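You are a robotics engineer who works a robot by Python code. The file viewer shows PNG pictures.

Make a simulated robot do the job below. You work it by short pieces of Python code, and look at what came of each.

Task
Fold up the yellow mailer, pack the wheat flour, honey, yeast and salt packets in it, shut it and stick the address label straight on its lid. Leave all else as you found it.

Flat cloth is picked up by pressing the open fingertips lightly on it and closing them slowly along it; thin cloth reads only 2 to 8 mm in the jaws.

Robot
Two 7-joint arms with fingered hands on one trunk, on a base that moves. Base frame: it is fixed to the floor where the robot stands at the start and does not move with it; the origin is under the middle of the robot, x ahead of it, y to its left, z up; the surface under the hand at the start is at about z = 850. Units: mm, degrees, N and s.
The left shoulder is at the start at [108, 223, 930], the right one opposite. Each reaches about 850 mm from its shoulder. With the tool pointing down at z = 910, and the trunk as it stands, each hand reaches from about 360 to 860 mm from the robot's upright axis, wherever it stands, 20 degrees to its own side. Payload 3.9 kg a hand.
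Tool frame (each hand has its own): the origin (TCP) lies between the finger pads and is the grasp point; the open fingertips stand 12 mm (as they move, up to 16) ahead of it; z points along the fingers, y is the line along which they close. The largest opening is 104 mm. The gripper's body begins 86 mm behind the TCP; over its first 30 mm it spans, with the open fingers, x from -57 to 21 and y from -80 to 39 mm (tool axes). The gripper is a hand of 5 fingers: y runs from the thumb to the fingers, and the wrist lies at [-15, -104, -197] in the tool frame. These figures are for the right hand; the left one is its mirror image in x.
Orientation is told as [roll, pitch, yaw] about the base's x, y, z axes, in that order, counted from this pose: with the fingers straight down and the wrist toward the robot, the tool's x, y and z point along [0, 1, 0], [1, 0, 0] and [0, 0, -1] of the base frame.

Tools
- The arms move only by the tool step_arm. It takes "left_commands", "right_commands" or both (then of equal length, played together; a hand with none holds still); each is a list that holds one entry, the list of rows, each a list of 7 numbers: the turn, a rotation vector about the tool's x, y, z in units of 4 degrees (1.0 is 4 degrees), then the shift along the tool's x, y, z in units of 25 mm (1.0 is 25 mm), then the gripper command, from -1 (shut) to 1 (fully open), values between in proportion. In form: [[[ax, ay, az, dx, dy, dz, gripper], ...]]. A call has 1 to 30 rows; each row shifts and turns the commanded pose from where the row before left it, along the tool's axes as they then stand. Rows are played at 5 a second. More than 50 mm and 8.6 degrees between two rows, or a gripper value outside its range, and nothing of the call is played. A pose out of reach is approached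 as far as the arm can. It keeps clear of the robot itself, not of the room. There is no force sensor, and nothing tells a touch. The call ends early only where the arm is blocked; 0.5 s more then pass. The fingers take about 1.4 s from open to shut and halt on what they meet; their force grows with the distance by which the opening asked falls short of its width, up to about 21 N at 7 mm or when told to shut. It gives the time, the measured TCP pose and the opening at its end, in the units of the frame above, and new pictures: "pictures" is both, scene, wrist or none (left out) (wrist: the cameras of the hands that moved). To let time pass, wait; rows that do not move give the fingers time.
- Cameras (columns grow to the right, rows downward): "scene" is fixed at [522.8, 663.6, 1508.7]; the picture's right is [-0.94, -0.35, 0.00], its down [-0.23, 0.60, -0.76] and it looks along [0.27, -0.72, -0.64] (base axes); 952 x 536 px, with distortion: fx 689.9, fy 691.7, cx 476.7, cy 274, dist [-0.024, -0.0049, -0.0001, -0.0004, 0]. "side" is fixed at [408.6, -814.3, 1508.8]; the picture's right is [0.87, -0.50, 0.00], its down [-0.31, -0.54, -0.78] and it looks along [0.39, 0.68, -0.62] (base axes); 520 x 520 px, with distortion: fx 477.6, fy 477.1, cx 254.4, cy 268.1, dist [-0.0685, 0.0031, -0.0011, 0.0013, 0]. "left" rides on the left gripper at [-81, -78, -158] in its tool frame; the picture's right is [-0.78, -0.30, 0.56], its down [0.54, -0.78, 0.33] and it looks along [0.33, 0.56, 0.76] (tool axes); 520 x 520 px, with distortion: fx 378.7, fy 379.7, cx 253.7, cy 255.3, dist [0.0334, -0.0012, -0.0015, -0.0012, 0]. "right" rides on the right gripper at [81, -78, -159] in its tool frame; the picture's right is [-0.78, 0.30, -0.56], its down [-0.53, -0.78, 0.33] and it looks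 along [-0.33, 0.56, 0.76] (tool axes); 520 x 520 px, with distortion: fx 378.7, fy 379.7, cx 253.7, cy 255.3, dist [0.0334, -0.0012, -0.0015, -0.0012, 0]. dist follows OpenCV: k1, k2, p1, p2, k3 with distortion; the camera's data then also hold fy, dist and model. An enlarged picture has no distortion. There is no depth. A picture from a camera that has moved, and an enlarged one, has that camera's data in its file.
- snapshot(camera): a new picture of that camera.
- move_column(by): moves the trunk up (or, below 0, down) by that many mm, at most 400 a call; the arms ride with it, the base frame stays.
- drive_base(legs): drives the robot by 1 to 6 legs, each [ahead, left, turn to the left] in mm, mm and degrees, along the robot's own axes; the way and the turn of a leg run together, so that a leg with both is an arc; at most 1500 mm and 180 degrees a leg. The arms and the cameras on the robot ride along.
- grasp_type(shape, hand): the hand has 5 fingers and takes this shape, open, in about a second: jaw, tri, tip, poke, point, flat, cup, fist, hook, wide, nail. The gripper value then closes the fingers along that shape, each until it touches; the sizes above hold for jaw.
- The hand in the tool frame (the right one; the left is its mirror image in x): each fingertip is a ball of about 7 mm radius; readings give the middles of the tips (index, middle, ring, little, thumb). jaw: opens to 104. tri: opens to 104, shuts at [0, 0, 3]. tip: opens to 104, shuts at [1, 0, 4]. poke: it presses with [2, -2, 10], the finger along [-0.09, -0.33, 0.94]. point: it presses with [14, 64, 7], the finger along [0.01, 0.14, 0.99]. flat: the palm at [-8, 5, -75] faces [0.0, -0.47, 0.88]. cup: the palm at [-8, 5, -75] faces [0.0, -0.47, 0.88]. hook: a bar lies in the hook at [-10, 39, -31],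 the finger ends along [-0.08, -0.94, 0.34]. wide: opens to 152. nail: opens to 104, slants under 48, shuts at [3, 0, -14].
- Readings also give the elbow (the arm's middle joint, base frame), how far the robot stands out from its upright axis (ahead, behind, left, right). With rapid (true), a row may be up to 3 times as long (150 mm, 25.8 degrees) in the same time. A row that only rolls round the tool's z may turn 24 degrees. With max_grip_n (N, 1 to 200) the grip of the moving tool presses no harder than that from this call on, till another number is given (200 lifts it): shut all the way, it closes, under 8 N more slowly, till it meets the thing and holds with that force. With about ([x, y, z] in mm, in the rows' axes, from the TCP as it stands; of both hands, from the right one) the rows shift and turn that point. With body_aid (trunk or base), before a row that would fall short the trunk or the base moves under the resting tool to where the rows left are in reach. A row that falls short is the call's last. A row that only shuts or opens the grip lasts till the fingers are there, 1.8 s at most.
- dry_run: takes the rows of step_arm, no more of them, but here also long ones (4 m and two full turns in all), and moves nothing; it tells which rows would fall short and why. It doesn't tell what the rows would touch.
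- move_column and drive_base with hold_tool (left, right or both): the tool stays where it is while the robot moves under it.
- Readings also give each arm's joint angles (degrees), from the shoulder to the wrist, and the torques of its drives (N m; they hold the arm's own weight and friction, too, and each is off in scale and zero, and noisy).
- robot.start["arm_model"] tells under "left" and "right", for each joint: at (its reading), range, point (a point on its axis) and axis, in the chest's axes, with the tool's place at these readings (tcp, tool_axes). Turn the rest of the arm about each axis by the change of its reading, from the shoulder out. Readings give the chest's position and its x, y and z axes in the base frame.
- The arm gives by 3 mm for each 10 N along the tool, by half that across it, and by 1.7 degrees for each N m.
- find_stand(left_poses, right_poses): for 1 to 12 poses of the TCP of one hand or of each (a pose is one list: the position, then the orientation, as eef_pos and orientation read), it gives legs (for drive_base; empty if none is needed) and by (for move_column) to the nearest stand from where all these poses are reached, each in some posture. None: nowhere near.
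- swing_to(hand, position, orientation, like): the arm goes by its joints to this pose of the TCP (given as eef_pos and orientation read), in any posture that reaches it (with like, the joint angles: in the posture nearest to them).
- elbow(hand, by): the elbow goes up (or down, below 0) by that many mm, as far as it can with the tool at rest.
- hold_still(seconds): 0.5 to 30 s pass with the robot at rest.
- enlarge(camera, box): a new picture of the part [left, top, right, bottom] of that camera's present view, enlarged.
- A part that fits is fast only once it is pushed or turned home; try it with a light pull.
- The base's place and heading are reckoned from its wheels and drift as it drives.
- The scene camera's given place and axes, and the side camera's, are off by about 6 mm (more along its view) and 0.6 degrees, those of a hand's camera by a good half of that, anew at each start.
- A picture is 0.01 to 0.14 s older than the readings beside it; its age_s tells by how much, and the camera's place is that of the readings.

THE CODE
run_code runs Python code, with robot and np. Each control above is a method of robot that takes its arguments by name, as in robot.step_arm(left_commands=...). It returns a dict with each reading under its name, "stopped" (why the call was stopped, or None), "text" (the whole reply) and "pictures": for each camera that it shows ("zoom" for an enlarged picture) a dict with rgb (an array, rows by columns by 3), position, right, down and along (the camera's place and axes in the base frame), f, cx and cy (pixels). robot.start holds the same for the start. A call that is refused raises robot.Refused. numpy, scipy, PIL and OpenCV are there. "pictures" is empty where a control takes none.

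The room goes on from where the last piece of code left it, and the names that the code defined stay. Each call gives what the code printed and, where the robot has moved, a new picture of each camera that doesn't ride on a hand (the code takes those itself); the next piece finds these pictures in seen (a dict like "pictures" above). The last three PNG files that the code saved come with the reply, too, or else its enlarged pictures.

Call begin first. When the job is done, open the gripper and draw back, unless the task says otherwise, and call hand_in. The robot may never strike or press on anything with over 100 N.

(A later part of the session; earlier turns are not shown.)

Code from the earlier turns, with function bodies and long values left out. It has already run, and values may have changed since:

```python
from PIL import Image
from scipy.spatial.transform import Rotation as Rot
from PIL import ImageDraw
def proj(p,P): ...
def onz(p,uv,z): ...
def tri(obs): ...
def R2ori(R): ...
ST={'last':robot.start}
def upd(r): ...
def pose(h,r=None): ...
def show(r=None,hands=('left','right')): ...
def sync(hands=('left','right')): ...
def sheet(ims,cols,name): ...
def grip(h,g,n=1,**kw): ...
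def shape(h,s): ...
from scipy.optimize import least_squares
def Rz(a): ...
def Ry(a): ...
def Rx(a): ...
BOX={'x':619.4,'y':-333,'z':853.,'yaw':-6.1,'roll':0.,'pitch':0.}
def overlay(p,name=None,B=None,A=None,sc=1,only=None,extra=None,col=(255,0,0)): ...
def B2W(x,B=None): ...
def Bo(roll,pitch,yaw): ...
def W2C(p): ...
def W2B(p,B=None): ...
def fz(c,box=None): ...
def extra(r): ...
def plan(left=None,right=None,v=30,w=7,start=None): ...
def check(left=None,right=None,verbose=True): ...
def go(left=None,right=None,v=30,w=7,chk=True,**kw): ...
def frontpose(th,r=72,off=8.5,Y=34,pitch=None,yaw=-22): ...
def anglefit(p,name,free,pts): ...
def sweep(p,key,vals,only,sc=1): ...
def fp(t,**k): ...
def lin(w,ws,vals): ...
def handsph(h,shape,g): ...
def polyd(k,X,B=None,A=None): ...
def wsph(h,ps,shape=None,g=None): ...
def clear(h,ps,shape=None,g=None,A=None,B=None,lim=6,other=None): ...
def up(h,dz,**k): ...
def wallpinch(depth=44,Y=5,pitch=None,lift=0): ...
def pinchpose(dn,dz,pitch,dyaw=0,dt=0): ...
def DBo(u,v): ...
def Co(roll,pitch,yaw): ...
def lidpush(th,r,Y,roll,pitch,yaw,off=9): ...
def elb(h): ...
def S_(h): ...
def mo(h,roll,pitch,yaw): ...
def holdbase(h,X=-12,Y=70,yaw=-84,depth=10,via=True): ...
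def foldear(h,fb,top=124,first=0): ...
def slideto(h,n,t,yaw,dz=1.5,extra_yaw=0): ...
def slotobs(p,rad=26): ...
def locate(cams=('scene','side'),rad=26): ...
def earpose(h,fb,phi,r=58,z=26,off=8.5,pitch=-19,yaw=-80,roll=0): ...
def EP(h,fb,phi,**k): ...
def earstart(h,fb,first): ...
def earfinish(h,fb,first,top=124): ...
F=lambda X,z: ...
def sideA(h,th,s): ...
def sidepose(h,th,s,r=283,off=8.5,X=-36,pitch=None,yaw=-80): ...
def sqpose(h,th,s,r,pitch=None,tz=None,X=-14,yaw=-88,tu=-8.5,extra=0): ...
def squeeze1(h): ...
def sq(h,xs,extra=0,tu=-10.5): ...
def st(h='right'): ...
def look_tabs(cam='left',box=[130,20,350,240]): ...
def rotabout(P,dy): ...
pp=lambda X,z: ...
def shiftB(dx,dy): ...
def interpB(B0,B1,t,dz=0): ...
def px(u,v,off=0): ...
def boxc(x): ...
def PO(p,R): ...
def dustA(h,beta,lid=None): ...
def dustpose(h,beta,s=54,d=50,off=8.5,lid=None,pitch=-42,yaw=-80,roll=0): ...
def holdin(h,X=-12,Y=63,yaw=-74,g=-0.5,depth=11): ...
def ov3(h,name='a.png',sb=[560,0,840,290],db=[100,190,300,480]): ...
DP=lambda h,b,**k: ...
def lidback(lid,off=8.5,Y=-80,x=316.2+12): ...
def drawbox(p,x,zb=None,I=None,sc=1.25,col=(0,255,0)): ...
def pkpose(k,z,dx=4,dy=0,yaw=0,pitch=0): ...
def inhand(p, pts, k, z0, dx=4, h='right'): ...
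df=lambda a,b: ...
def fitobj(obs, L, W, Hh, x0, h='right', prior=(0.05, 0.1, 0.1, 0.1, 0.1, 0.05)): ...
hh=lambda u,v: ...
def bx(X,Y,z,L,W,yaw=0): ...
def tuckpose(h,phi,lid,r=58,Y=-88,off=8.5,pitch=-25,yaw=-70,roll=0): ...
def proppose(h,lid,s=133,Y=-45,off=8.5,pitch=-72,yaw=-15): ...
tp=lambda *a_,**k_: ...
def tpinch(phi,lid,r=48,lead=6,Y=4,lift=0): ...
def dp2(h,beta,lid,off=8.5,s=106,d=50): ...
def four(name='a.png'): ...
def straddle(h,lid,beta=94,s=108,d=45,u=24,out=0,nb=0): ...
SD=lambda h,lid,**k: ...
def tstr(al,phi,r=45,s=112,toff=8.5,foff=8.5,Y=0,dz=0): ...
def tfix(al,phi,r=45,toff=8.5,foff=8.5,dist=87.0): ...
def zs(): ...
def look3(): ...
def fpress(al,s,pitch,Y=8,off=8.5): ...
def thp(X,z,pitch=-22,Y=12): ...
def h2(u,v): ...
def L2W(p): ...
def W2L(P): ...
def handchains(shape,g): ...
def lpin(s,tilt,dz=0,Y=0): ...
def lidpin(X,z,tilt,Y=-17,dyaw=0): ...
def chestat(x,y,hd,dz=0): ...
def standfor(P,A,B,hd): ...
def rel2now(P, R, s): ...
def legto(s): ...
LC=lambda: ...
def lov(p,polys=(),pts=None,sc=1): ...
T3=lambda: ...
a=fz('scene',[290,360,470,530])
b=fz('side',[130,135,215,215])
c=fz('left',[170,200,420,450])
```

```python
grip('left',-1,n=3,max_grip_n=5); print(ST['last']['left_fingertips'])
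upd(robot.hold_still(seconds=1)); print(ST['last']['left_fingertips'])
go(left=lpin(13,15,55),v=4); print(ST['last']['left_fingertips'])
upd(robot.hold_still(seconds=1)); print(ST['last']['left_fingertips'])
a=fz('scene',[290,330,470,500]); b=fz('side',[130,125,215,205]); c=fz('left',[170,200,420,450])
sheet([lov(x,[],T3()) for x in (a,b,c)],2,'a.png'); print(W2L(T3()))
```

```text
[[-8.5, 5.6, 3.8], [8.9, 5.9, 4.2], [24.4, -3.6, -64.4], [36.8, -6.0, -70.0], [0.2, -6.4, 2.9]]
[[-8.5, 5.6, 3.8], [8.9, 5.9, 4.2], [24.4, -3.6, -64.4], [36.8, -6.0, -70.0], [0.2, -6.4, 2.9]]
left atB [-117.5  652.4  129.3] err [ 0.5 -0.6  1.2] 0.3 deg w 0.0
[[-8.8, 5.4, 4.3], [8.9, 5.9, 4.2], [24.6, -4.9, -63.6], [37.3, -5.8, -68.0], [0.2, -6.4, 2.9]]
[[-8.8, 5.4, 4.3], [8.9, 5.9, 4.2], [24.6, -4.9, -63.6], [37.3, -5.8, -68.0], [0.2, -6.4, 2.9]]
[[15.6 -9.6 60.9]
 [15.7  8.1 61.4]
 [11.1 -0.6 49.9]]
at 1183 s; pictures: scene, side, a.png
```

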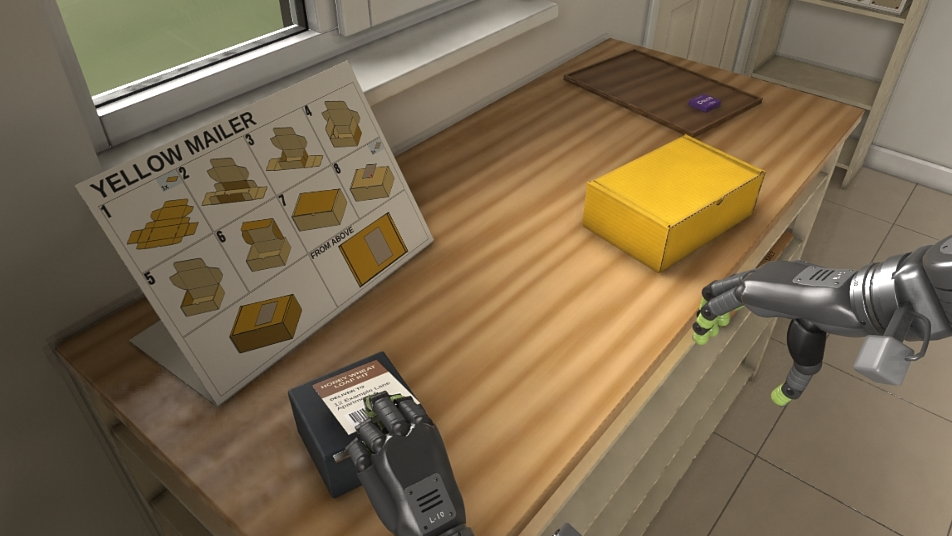

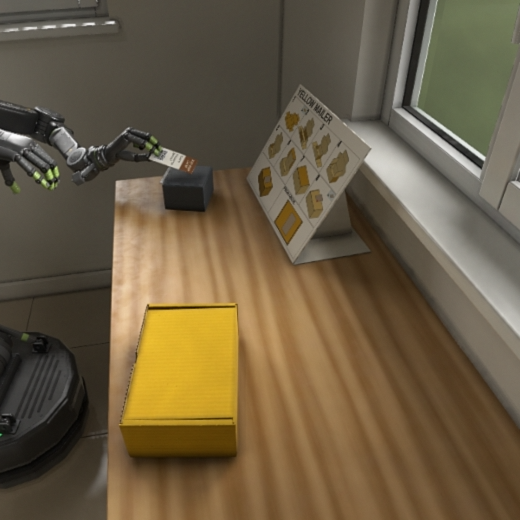

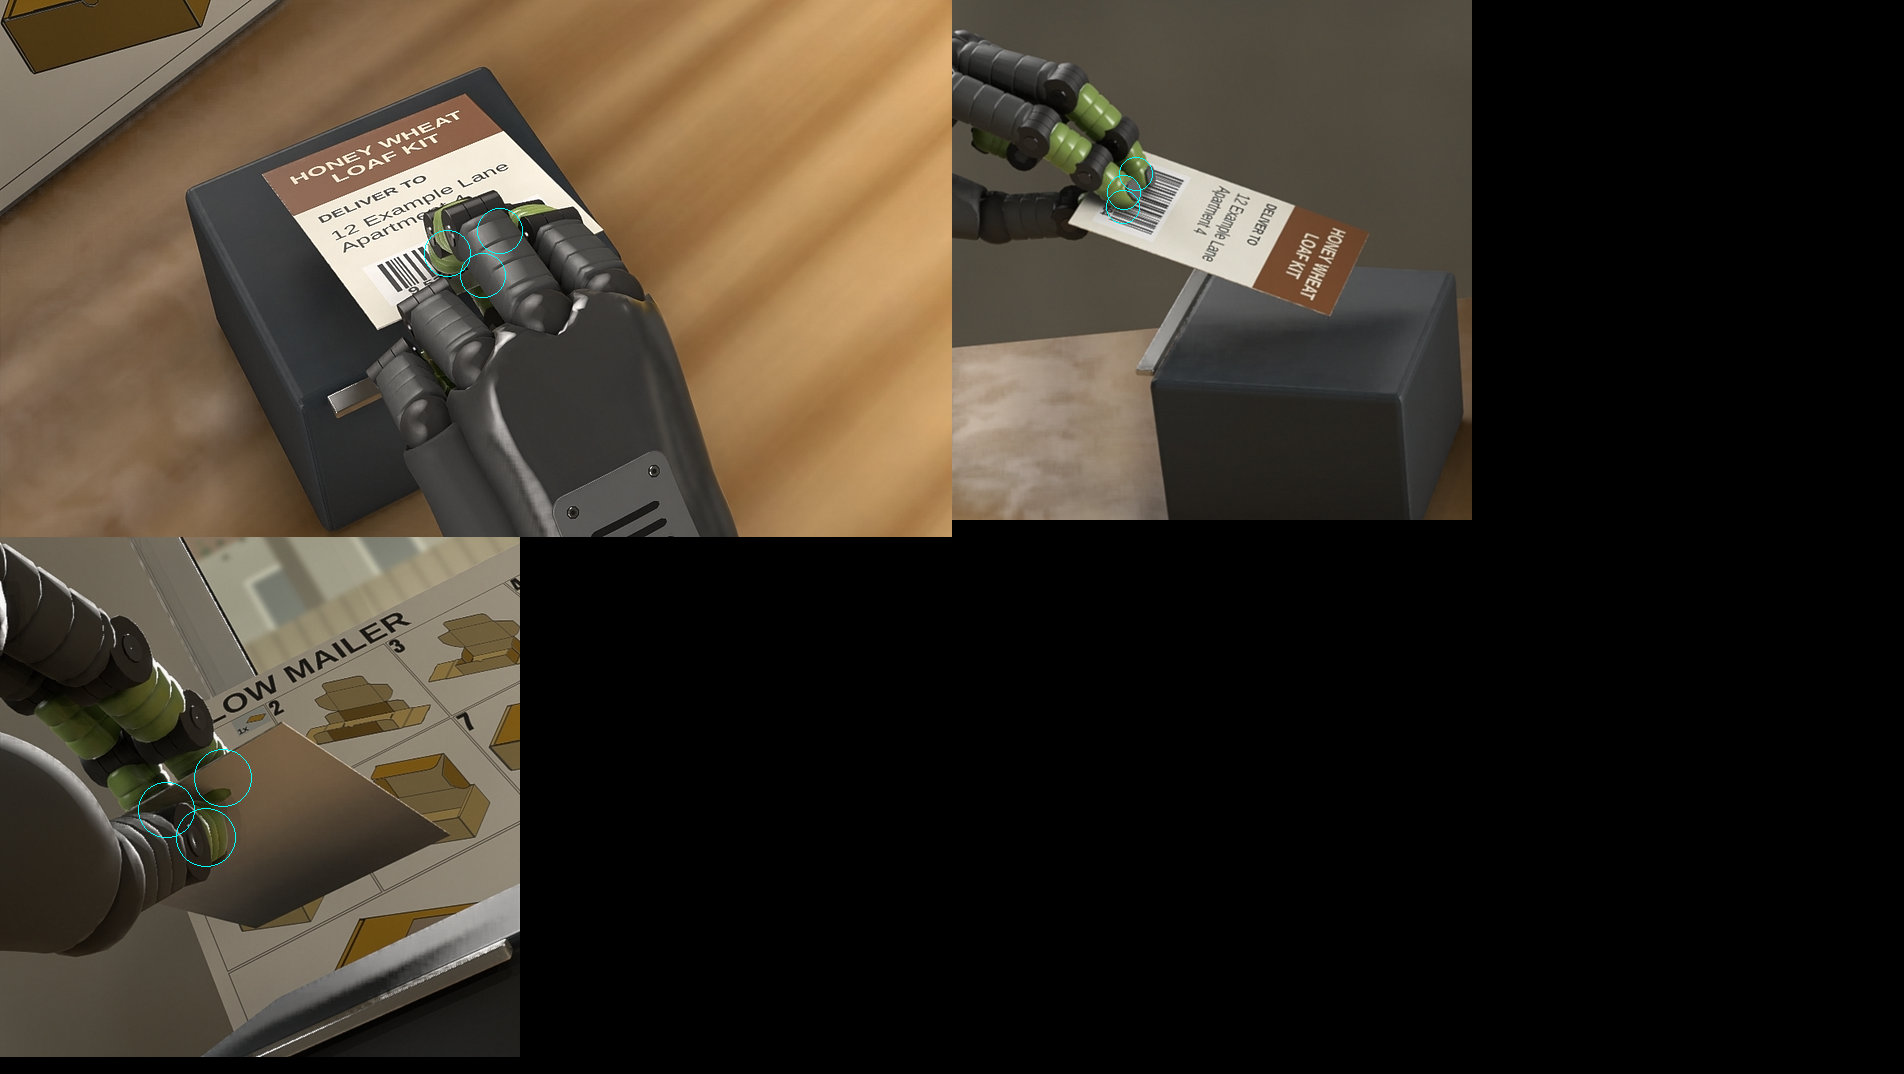

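```python
LP={'nearL':(0,38,0),'nearR':(0,-38,0),'farR':(114.3,-38,0),'farL':(114.3,38,0),'hdL':(79.8,38,0),'hdR':(79.8,-38,0)}
def labfit(obs,x0):
    # x: origin (near edge middle), roll,pitch,yaw
    def T(x): return Rot.from_euler('xyz',x[3:],degrees=True).as_matrix(),x[:3]
    def f(x):
        R,t=T(x); return np.concatenate([proj(p,(R@np.array(LP[k],float)+t)[None])[0]-uv for p,k,uv in obs])
    s=least_squares(f,np.array(x0,float)); print('fit',s.x.round(2),'res',s.fun.round(1)); return T(s.x)
Rl,tl=labfit([(a,'farL',(262,175)),(a,'farR',(465,94)),(a,'nearL',(377,329)),(b,'farL',(417,234)),(b,'farR',(378,316)),(b,'nearR',(117,223))],[*L2W([0,0,58]),0,15,-37])
p,R=pose('left'); LH=(R.T@Rl,R.T@(tl-p)); print(LH[0].round(3),LH[1].round(1))
def labW(ps=None):
    p,R=ps or pose('left'); return (np.array([LP[k] for k in ('nearL','nearR','farR','farL')],float)@LH[0].T+LH[1])@R.T+p
c0=c
upd(robot.hold_still(seconds=5))
go(left=lpin(13,15,75),v=6)
a=fz('scene',[290,330,470,500]); b=fz('side',[130,125,215,205]); c=fz('left',[170,200,420,450])
sheet([lov(x,[labW()]) for x in (a,b,c)]+[Image.fromarray(c0['rgb'])],2,'a.png')
```

```text
fit [755.4 305.9 985.8   1.3  18.6 -36.9] res [-0.2  0.1  0.2  0.1  0.4  0.3  1.  -0.3  0.6  0.5 -0.9 -0.7]
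[[ 0.   1.  -0. ]
 [-0.1  0.   1. ]
 [ 1.  -0.   0.1]] [  0.8   0.8 -10.5]
left atB [-116.3  653.   149. ] err [1.6 0.  0.9] 0.3 deg w 0.0
at 1189 s; pictures: scene, side, a.png
```

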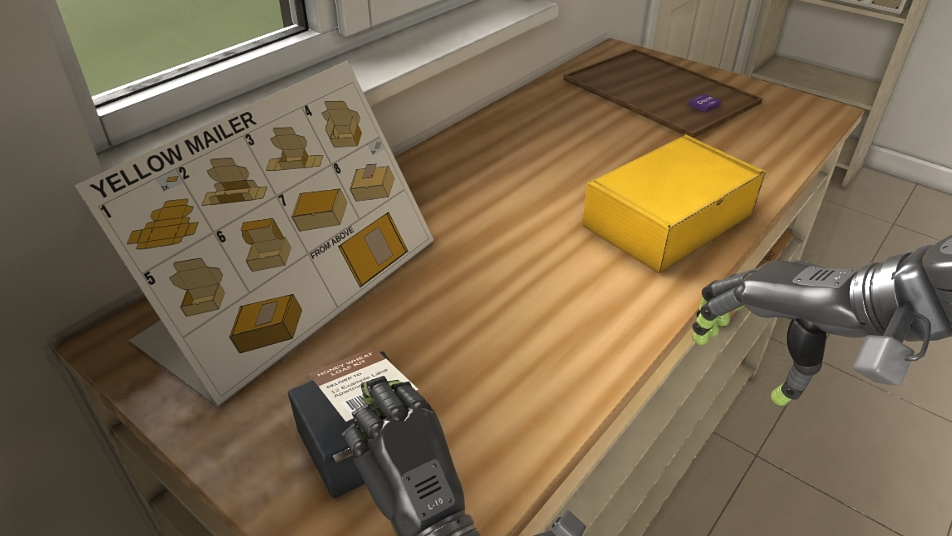

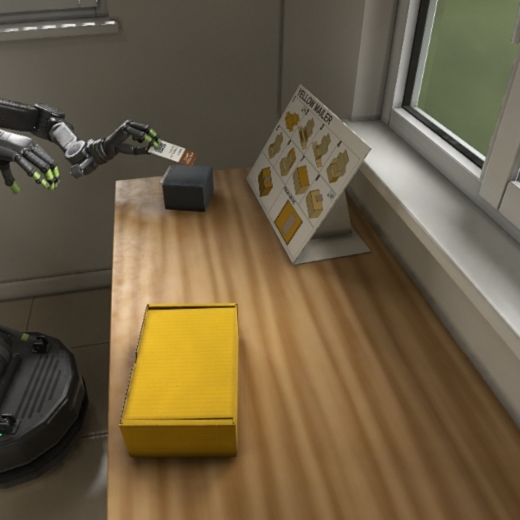

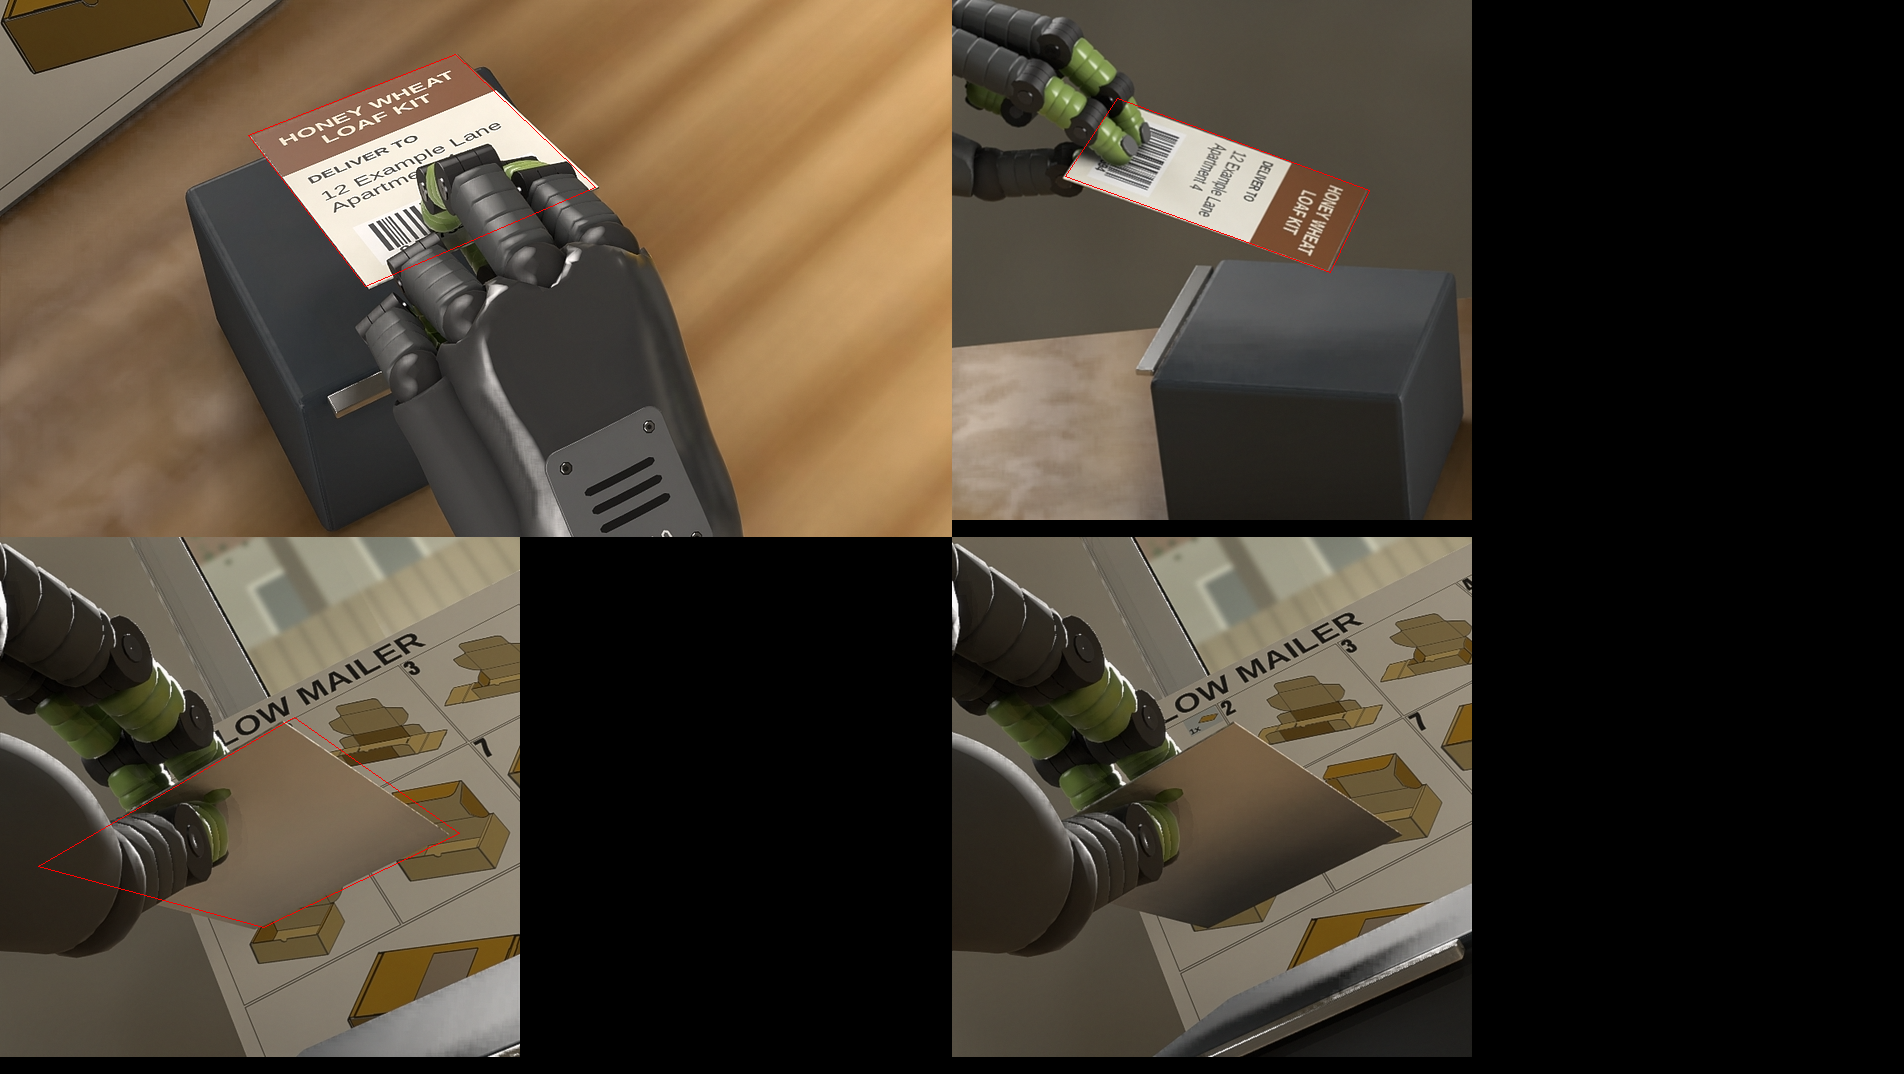

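```python
go(left=lpin(13,16,125),v=12)
SL=standfor(B2W([0,0,0]),535,85,-28.5); print(np.round(SL),W2C([SL[0],SL[1],0]))
L=legto(SL); print(L)
r=upd(robot.drive_base(legs=[[L[0],L[1],0]])); sync(); show()
print(W2B(labW()))
a=fz('scene',[560,60,800,280]); b=fz('side',[100,230,300,470]); c=fz('left'); d=fz('right')
def bov(p,sc=1):
    I=overlay(p,only=('lid','front','sideL','sideR','back'),sc=sc); D=ImageDraw.Draw(I); P=labW(); uv=(proj(p,np.r_[P,P[:1]])+.5)*sc
    if (uv>-4e3).all(): D.line([tuple(u) for u in uv],fill=(0,255,255))
    return I
sheet([bov(x) for x in (a,b,c,d)],2,'a.png')
```

```text
left atB [-116.5  651.6  199.4] err [ 1.5 -1.4  1.2] 0.4 deg w 0.0
[  53. -152.  -28.] [  96.  -128.9    0. ]
[200.7962932393531, -577.0374281710427, 0.3999999999999986]
t 1194.3 stopped: None base [54.1, -158.1, -29.1] chest [48.6, -154.6, 1119.8]
  left [658.7, -309.7, 1051.8] [1.0, -73.8, -38.4] w 0.0 tri q [58.6, 49.1, -65.9, 115.0, -45.4, -52.3, 99.7] elb [471.3, 135.1, 989.0]
  right [345.0, -444.3, 1042.2] [0.2, -10.1, -27.9] w 71.4 jaw q [114.4, 42.4, -84.7, 138.2, 66.2, -95.0, 92.8] elb [86.0, -667.3, 1205.0]
[[ 70.8 104.4 203.3]
 [ 57.8  29.6 201.1]
 [164.1  12.1 162.9]
 [177.1  87.  165. ]]
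at 1194 s; pictures: scene, side, a.png
```

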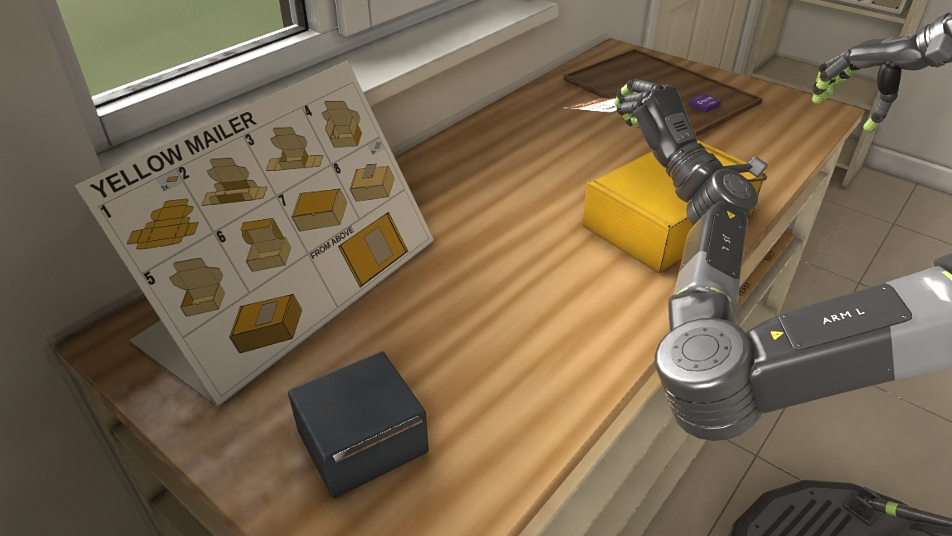

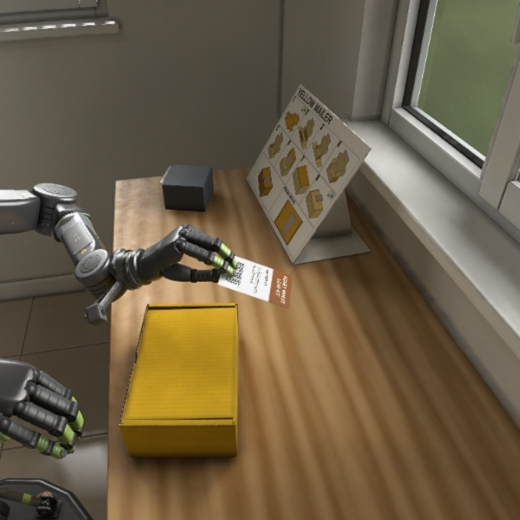

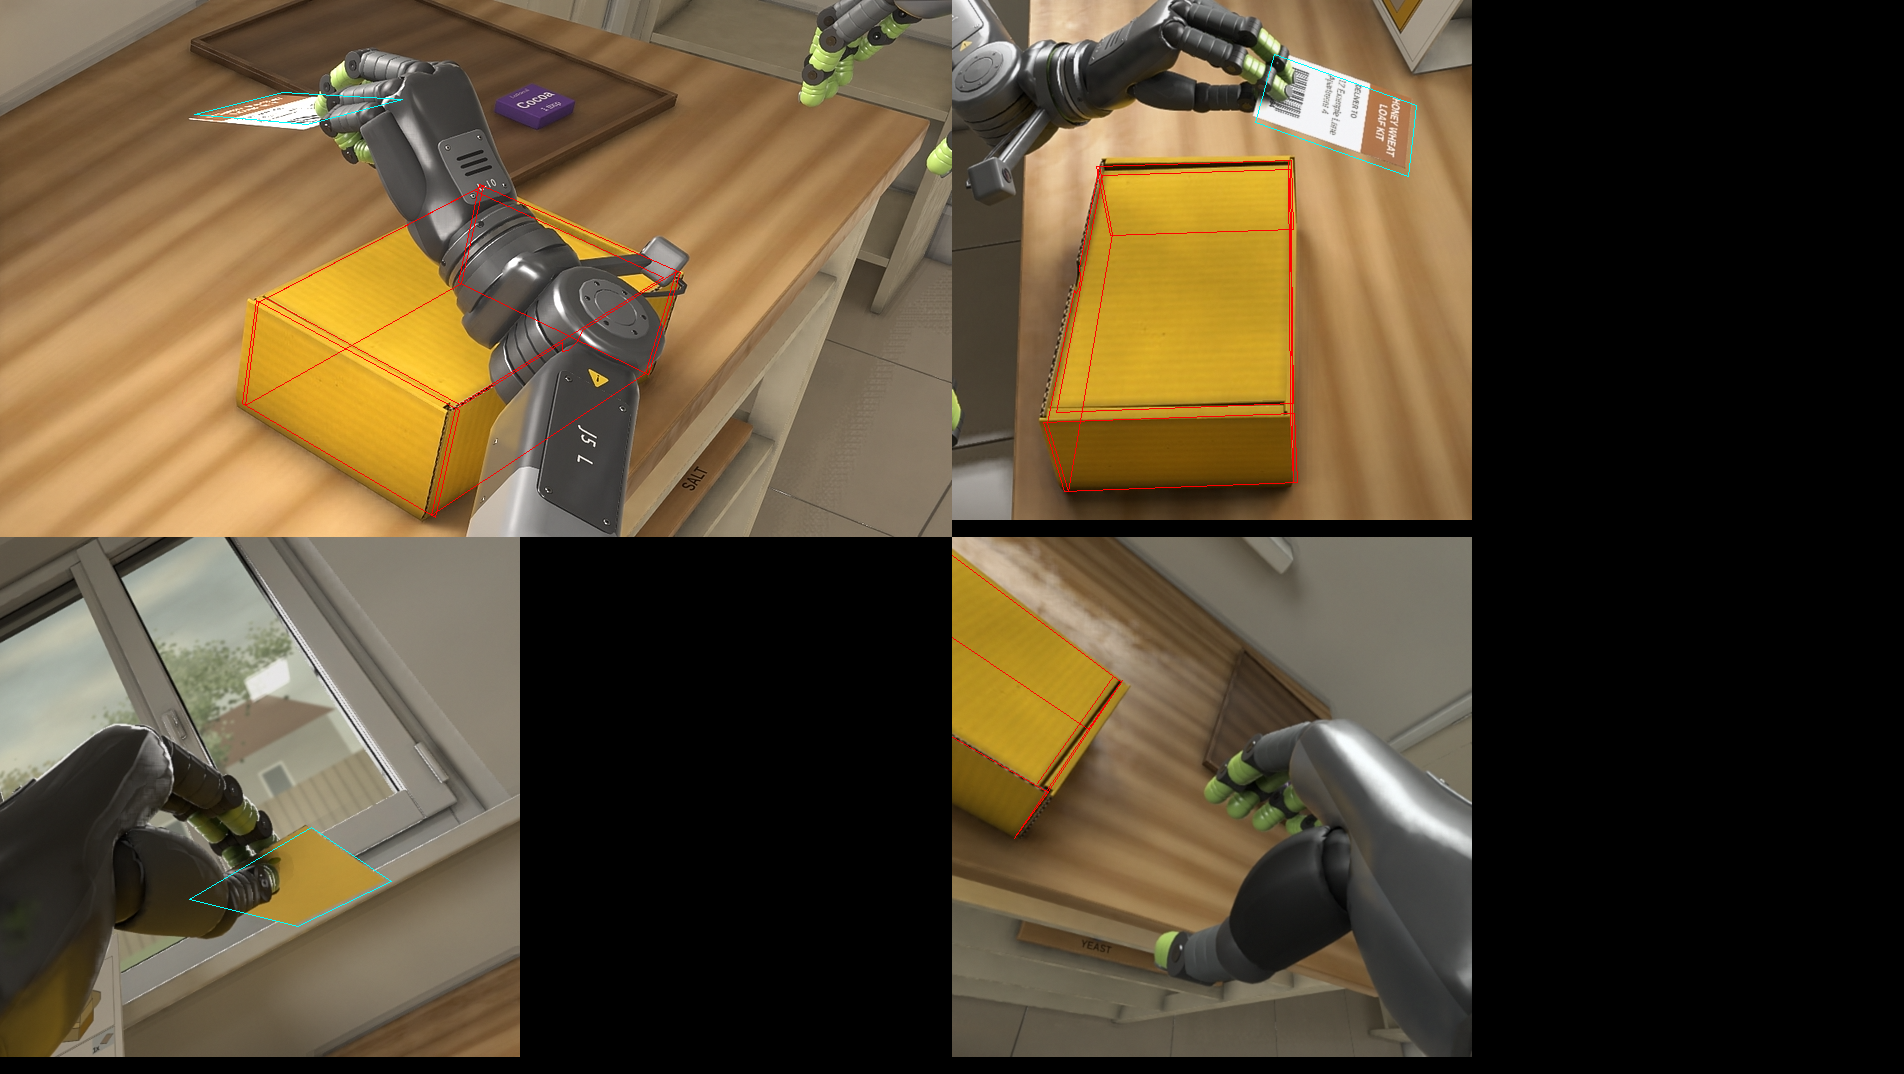

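```python
ZL=83.0
OFF=np.zeros(3); DYAW=0.0
def lplace(h,tilt=22,X=59,Y=-17,roll=0):
    # hand pose that puts the label's far edge middle at (X,Y,ZL+h)
    Rl=Rz(BOX['yaw']+DYAW)@Ry(tilt)@Rx(roll); tl=B2W(np.array([X,Y,ZL+h])+OFF)-Rl@np.array([114.3,0,0])
    R=Rl@LH[0].T; return tl-R@LH[1],R
print(Ry(10)@[1,0,0])
for h_ in (15,0,-10,-18):
    ps=lplace(h_); print(h_,W2B(ps[0]),R2ori(ps[1]),clear('left',ps,lim=12))
def rpress(X,h,Y=-17,g=-0.3,yaw=90,pitch=0):
    R=Bo(0,pitch,yaw); return B2W(np.array([X,Y,ZL+7+h])+OFF)-R@np.array([0,0,3.6]),R
print(clear('right',rpress(48,2),'tip',-0.3,lim=5,other=wsph('left',lplace(-12))))
X_,r_,N_=wsph('right',rpress(48,2),'tip',-0.3); Xl,rl,Nl=wsph('left',lplace(-12)); D_=np.linalg.norm(X_[:,None]-Xl[None],axis=2)-r_[:,None]-rl[None]; print(D_.min())
go(left=[lplace(75,X=90,Y=10),lplace(40),lplace(15)],v=15,w=3)
print(W2B(labW()))
b=fz('side',[100,260,300,470]); a=fz('scene',[570,90,790,280]); c=fz('left'); d=fz('right')
sheet([bov(x) for x in (a,b,c,d)],2,'a.png')
```

```text
[ 1.   0.  -0.2]
15 [-37.3 -17.8 136.7] [ -4.1 -71.3 -23.6] []
0 [-37.3 -17.8 121.7] [ -4.1 -71.3 -23.6] []
-10 [-37.3 -17.8 111.7] [ -4.1 -71.3 -23.6] ['thumb1-front(out) 11', 'thumb2-front(in) 9', 'thumb2-lid(out) 8', 'thumb3-lid(out) 8', 'thumb2-tuck(in) 10']
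-18 [-37.3 -17.8 103.7] [ -4.1 -71.3 -23.6] ['thumb1-front(out) 5', 'thumb2-front(in) 1', 'thumb1-lid(out) 10', 'thumb2-lid(out) -0', 'thumb3-lid(out) 0', 'thumb1-tuck(out) 10', 'thumb2-tuck(in) 2', 'thumb3-tuck(in) 10']
['index3-lid(out) 2', 'thumb3-lid(out) 3']
61.92541712718773
left atB [-36.5 -19.8 137.3] err [ 0.8 -2.   0.6] 0.2 deg w 0.0
[[-46.2  19.  141.3]
 [-46.3 -57.  141.3]
 [ 59.9 -57.1  98.9]
 [ 60.   18.9  98.9]]
at 1198 s; pictures: scene, side, a.png
```

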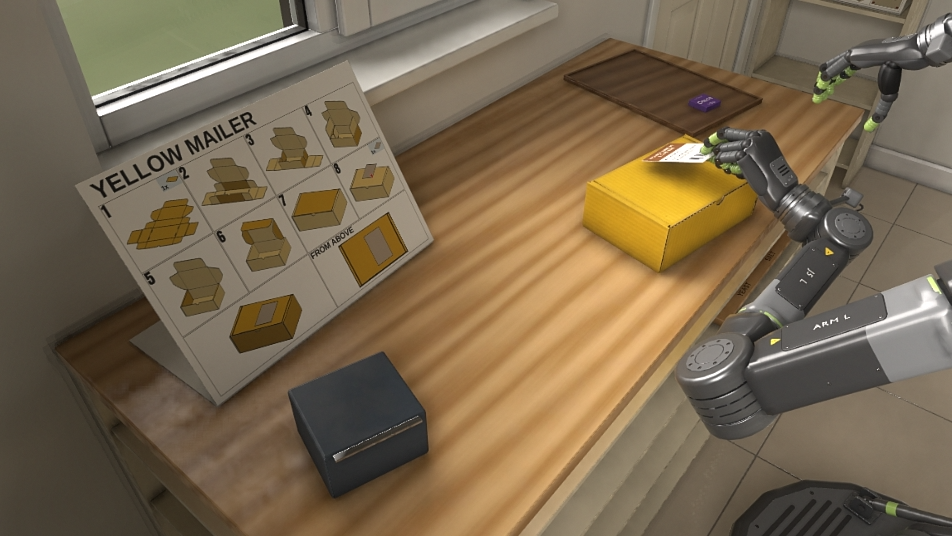

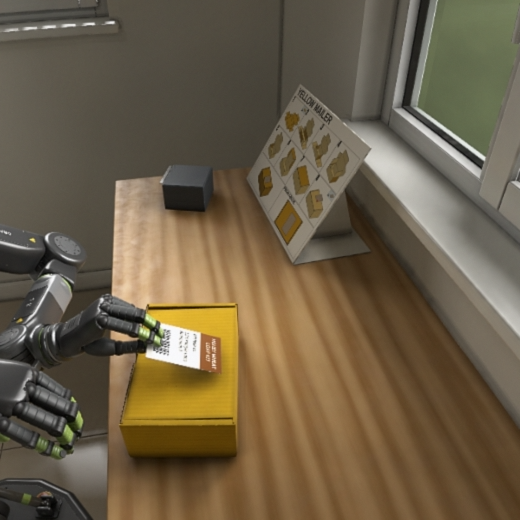

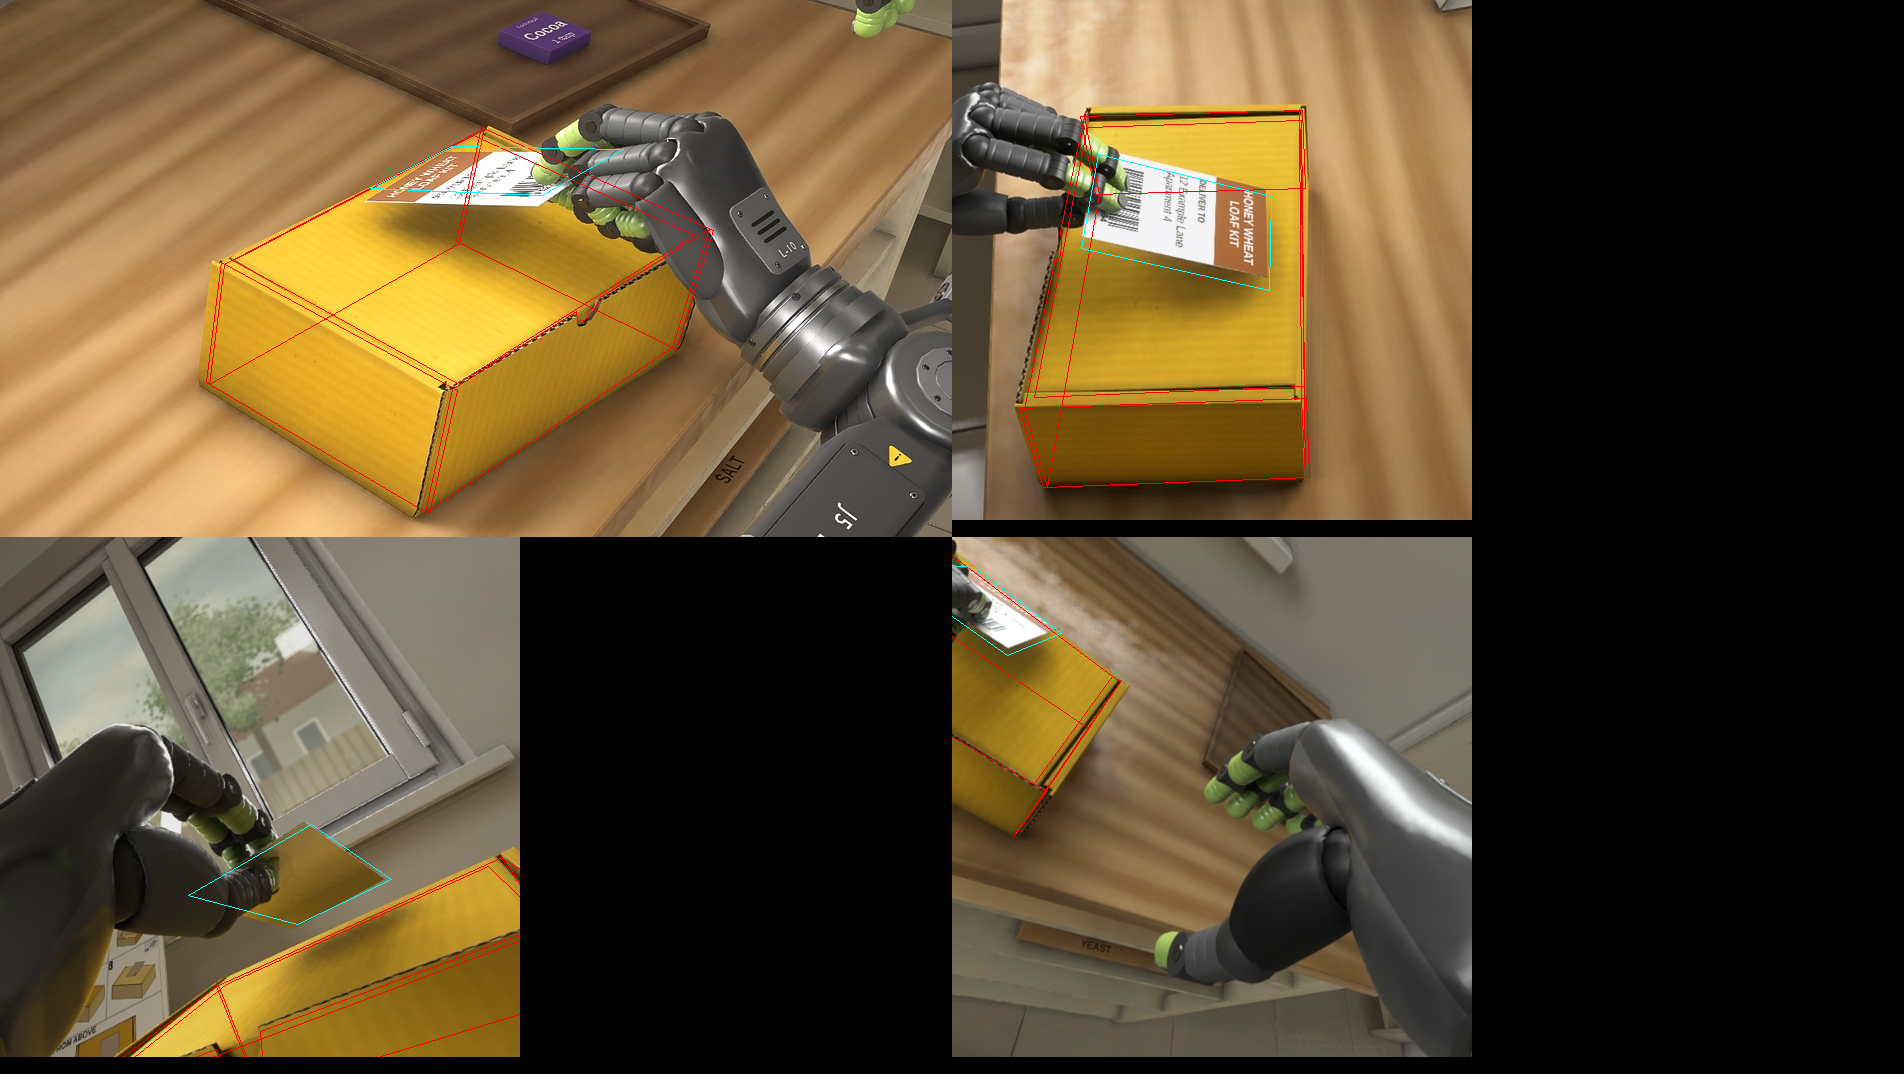

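```python
b=fz('side',[105,295,265,445]); a=fz('scene',[578,128,778,240])
Image.fromarray(a['rgb']).resize((1904,1074),Image.BICUBIC).save('a.png')
Image.fromarray(b['rgb']).resize((1040,1040),Image.BICUBIC).save('b.png')
```

```text
at 1198 s; pictures: a.png, b.png
```

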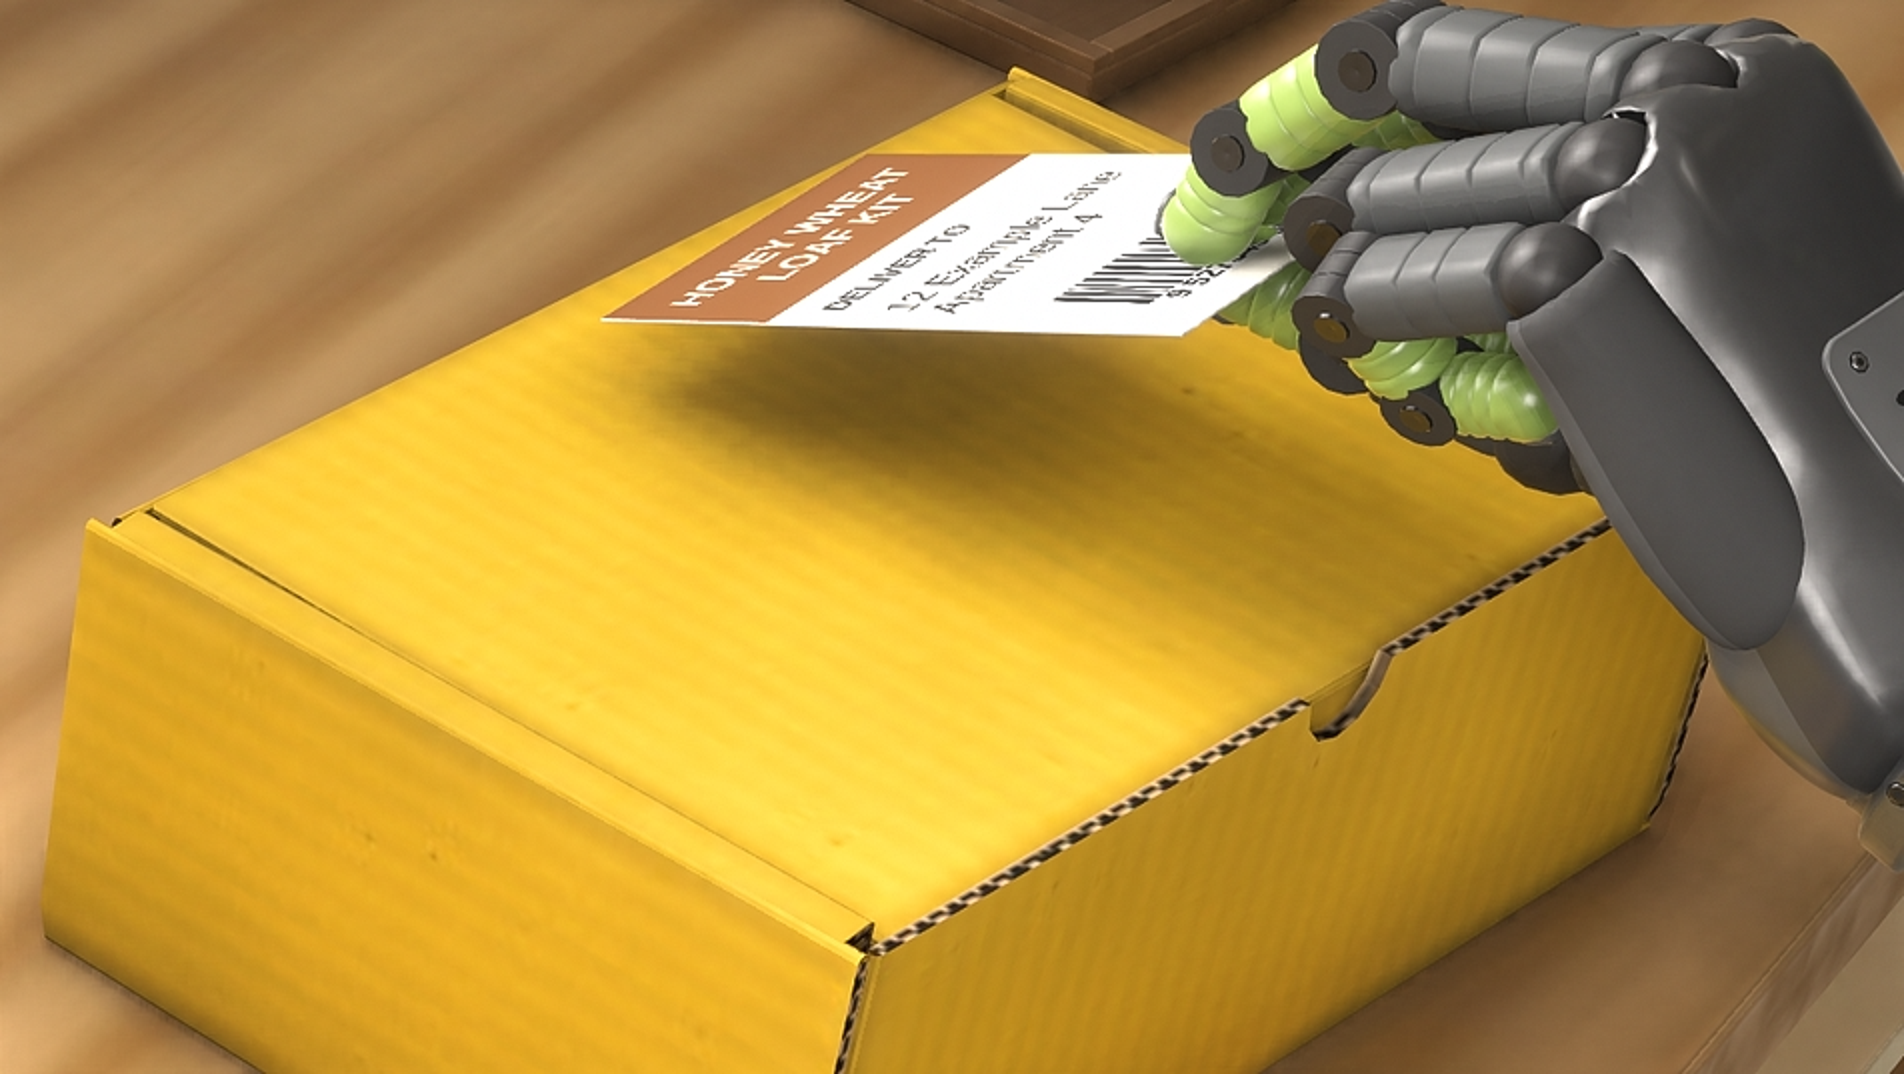

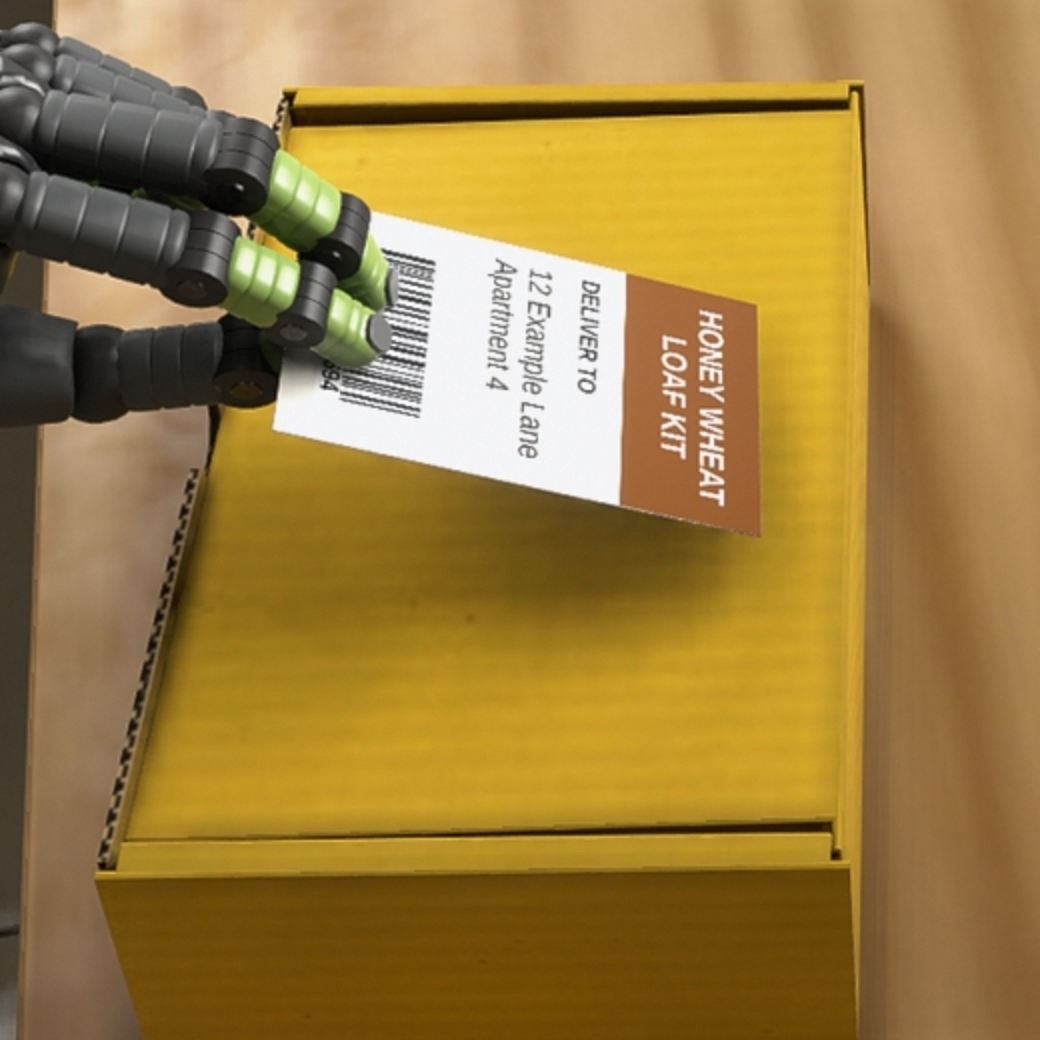

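```python
for nm,s,d_ in [('wallBL',(89,520),(862,81)),('wallFL',(866,955),(284,89)),('wallBR',(1012,67),(849,862)),('spot1',(1188,390),(469,618)),('spot2',(573,705),(518,143)),('lidBL',(150,511),(850,109)),('lidBR',(990,94),(833,820))]:
    X,res=tri([(a,h2(*s)),(b,h2(*d_))]); print(nm,W2B(X).round(1),res.round(1))
for nm,uv in [('wallFR',(97,873)),('wallBR',(849,862)),('wallFL',(284,89)),('wallBL',(862,81))]: print(nm,W2B(onz(b,h2(*uv),BOX['z']+85)).round(1))
Rl,tl=labfit([(a,'farL',h2(602,320)),(a,'farR',h2(868,154)),(a,'nearL',h2(1183,335)),(b,'farL',h2(756,305)),(b,'farR',h2(761,536)),(b,'nearR',h2(274,430))],[*labW()[:2].mean(0),0,22,-27.7])
P=np.array([LP[k] for k in ('nearL','nearR','farR','farL')],float)@Rl.T+tl; print(W2B(P),W2B(P)-W2B(labW()))
```

```text
wallBL [ 83.2 124.7  82.5] [0. 0.]
wallFL [-77.  127.6  82.5] [0.4 0.4]
wallBR [  77.5 -122.5   82.7] [0.1 0.1]
spot1 [ -9.9 -53.2  80.4] [0.2 0.2]
spot2 [ -7.7 106.3  81.8] [3.2 3.2]
lidBL [ 79.5 114.   81.8] [0.3 0.3]
lidBR [  74.2 -111.6   82.2] [0. 0.]
wallFR [ -82.  -120.2   85. ]
wallBR [  77.6 -124.    85. ]
wallFL [-76.  125.1  85. ]
wallBL [ 83.2 121.9  85. ]
fit [ 515.  -320.2  994.7   -3.    22.5  -26.9] res [-0.8  0.  -1.5 -0.5  0.2 -0.3 -0.2  0.7 -0.   0.9 -2.2 -0.3]
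[[-49.7  26.4 139.6]
 [-47.2 -49.5 143.2]
 [ 58.4 -48.   99.5]
 [ 55.8  27.9  95.9]] [[-3.6  7.3 -1.7]
 [-0.9  7.5  1.9]
 [-1.4  9.1  0.6]
 [-4.1  9.  -3.1]]
at 1198 s; pictures: none, as the robot has not moved
```

```python
for nm,s,d_ in [('farL',(602,320),(756,305)),('farR',(868,154),(761,536)),('hdL',(768,322),(626,273)),('hdR',(1030,155),(620,505))]:
    X,res=tri([(a,h2(*s)),(b,h2(*d_))]); print(nm,W2B(X).round(1),res.round(1))
cz=fz('left',[190,250,420,420]); Image.fromarray(cz['rgb']).resize((1040,1040),Image.BICUBIC).save('b.png')
shape('right','tip')
wp=[(B2W([-110,-190,200]),Bo(0,0,30),-0.3),(B2W([0,-130,200]),Bo(0,0,75),-0.3),(*rpress(60,90,Y=-50),-0.3)]
print(check(right=wp+[rpress(48,0)]))
for w_ in wp: print(clear('right',w_[:2],'tip',-0.3,lim=40,other=wsph('left',pose('left'))))
```

```text
farL [55.7 28.  96.1] [0.2 0.2]
farR [ 58.1 -47.8  99.7] [0.4 0.4]
hdL [ 24.2  27.2 109.5] [0.4 0.4]
hdR [ 26.9 -48.1 112.4] [0.3 0.3]
True
[]
[]
[]
at 1199 s; pictures: scene, side, b.png
```

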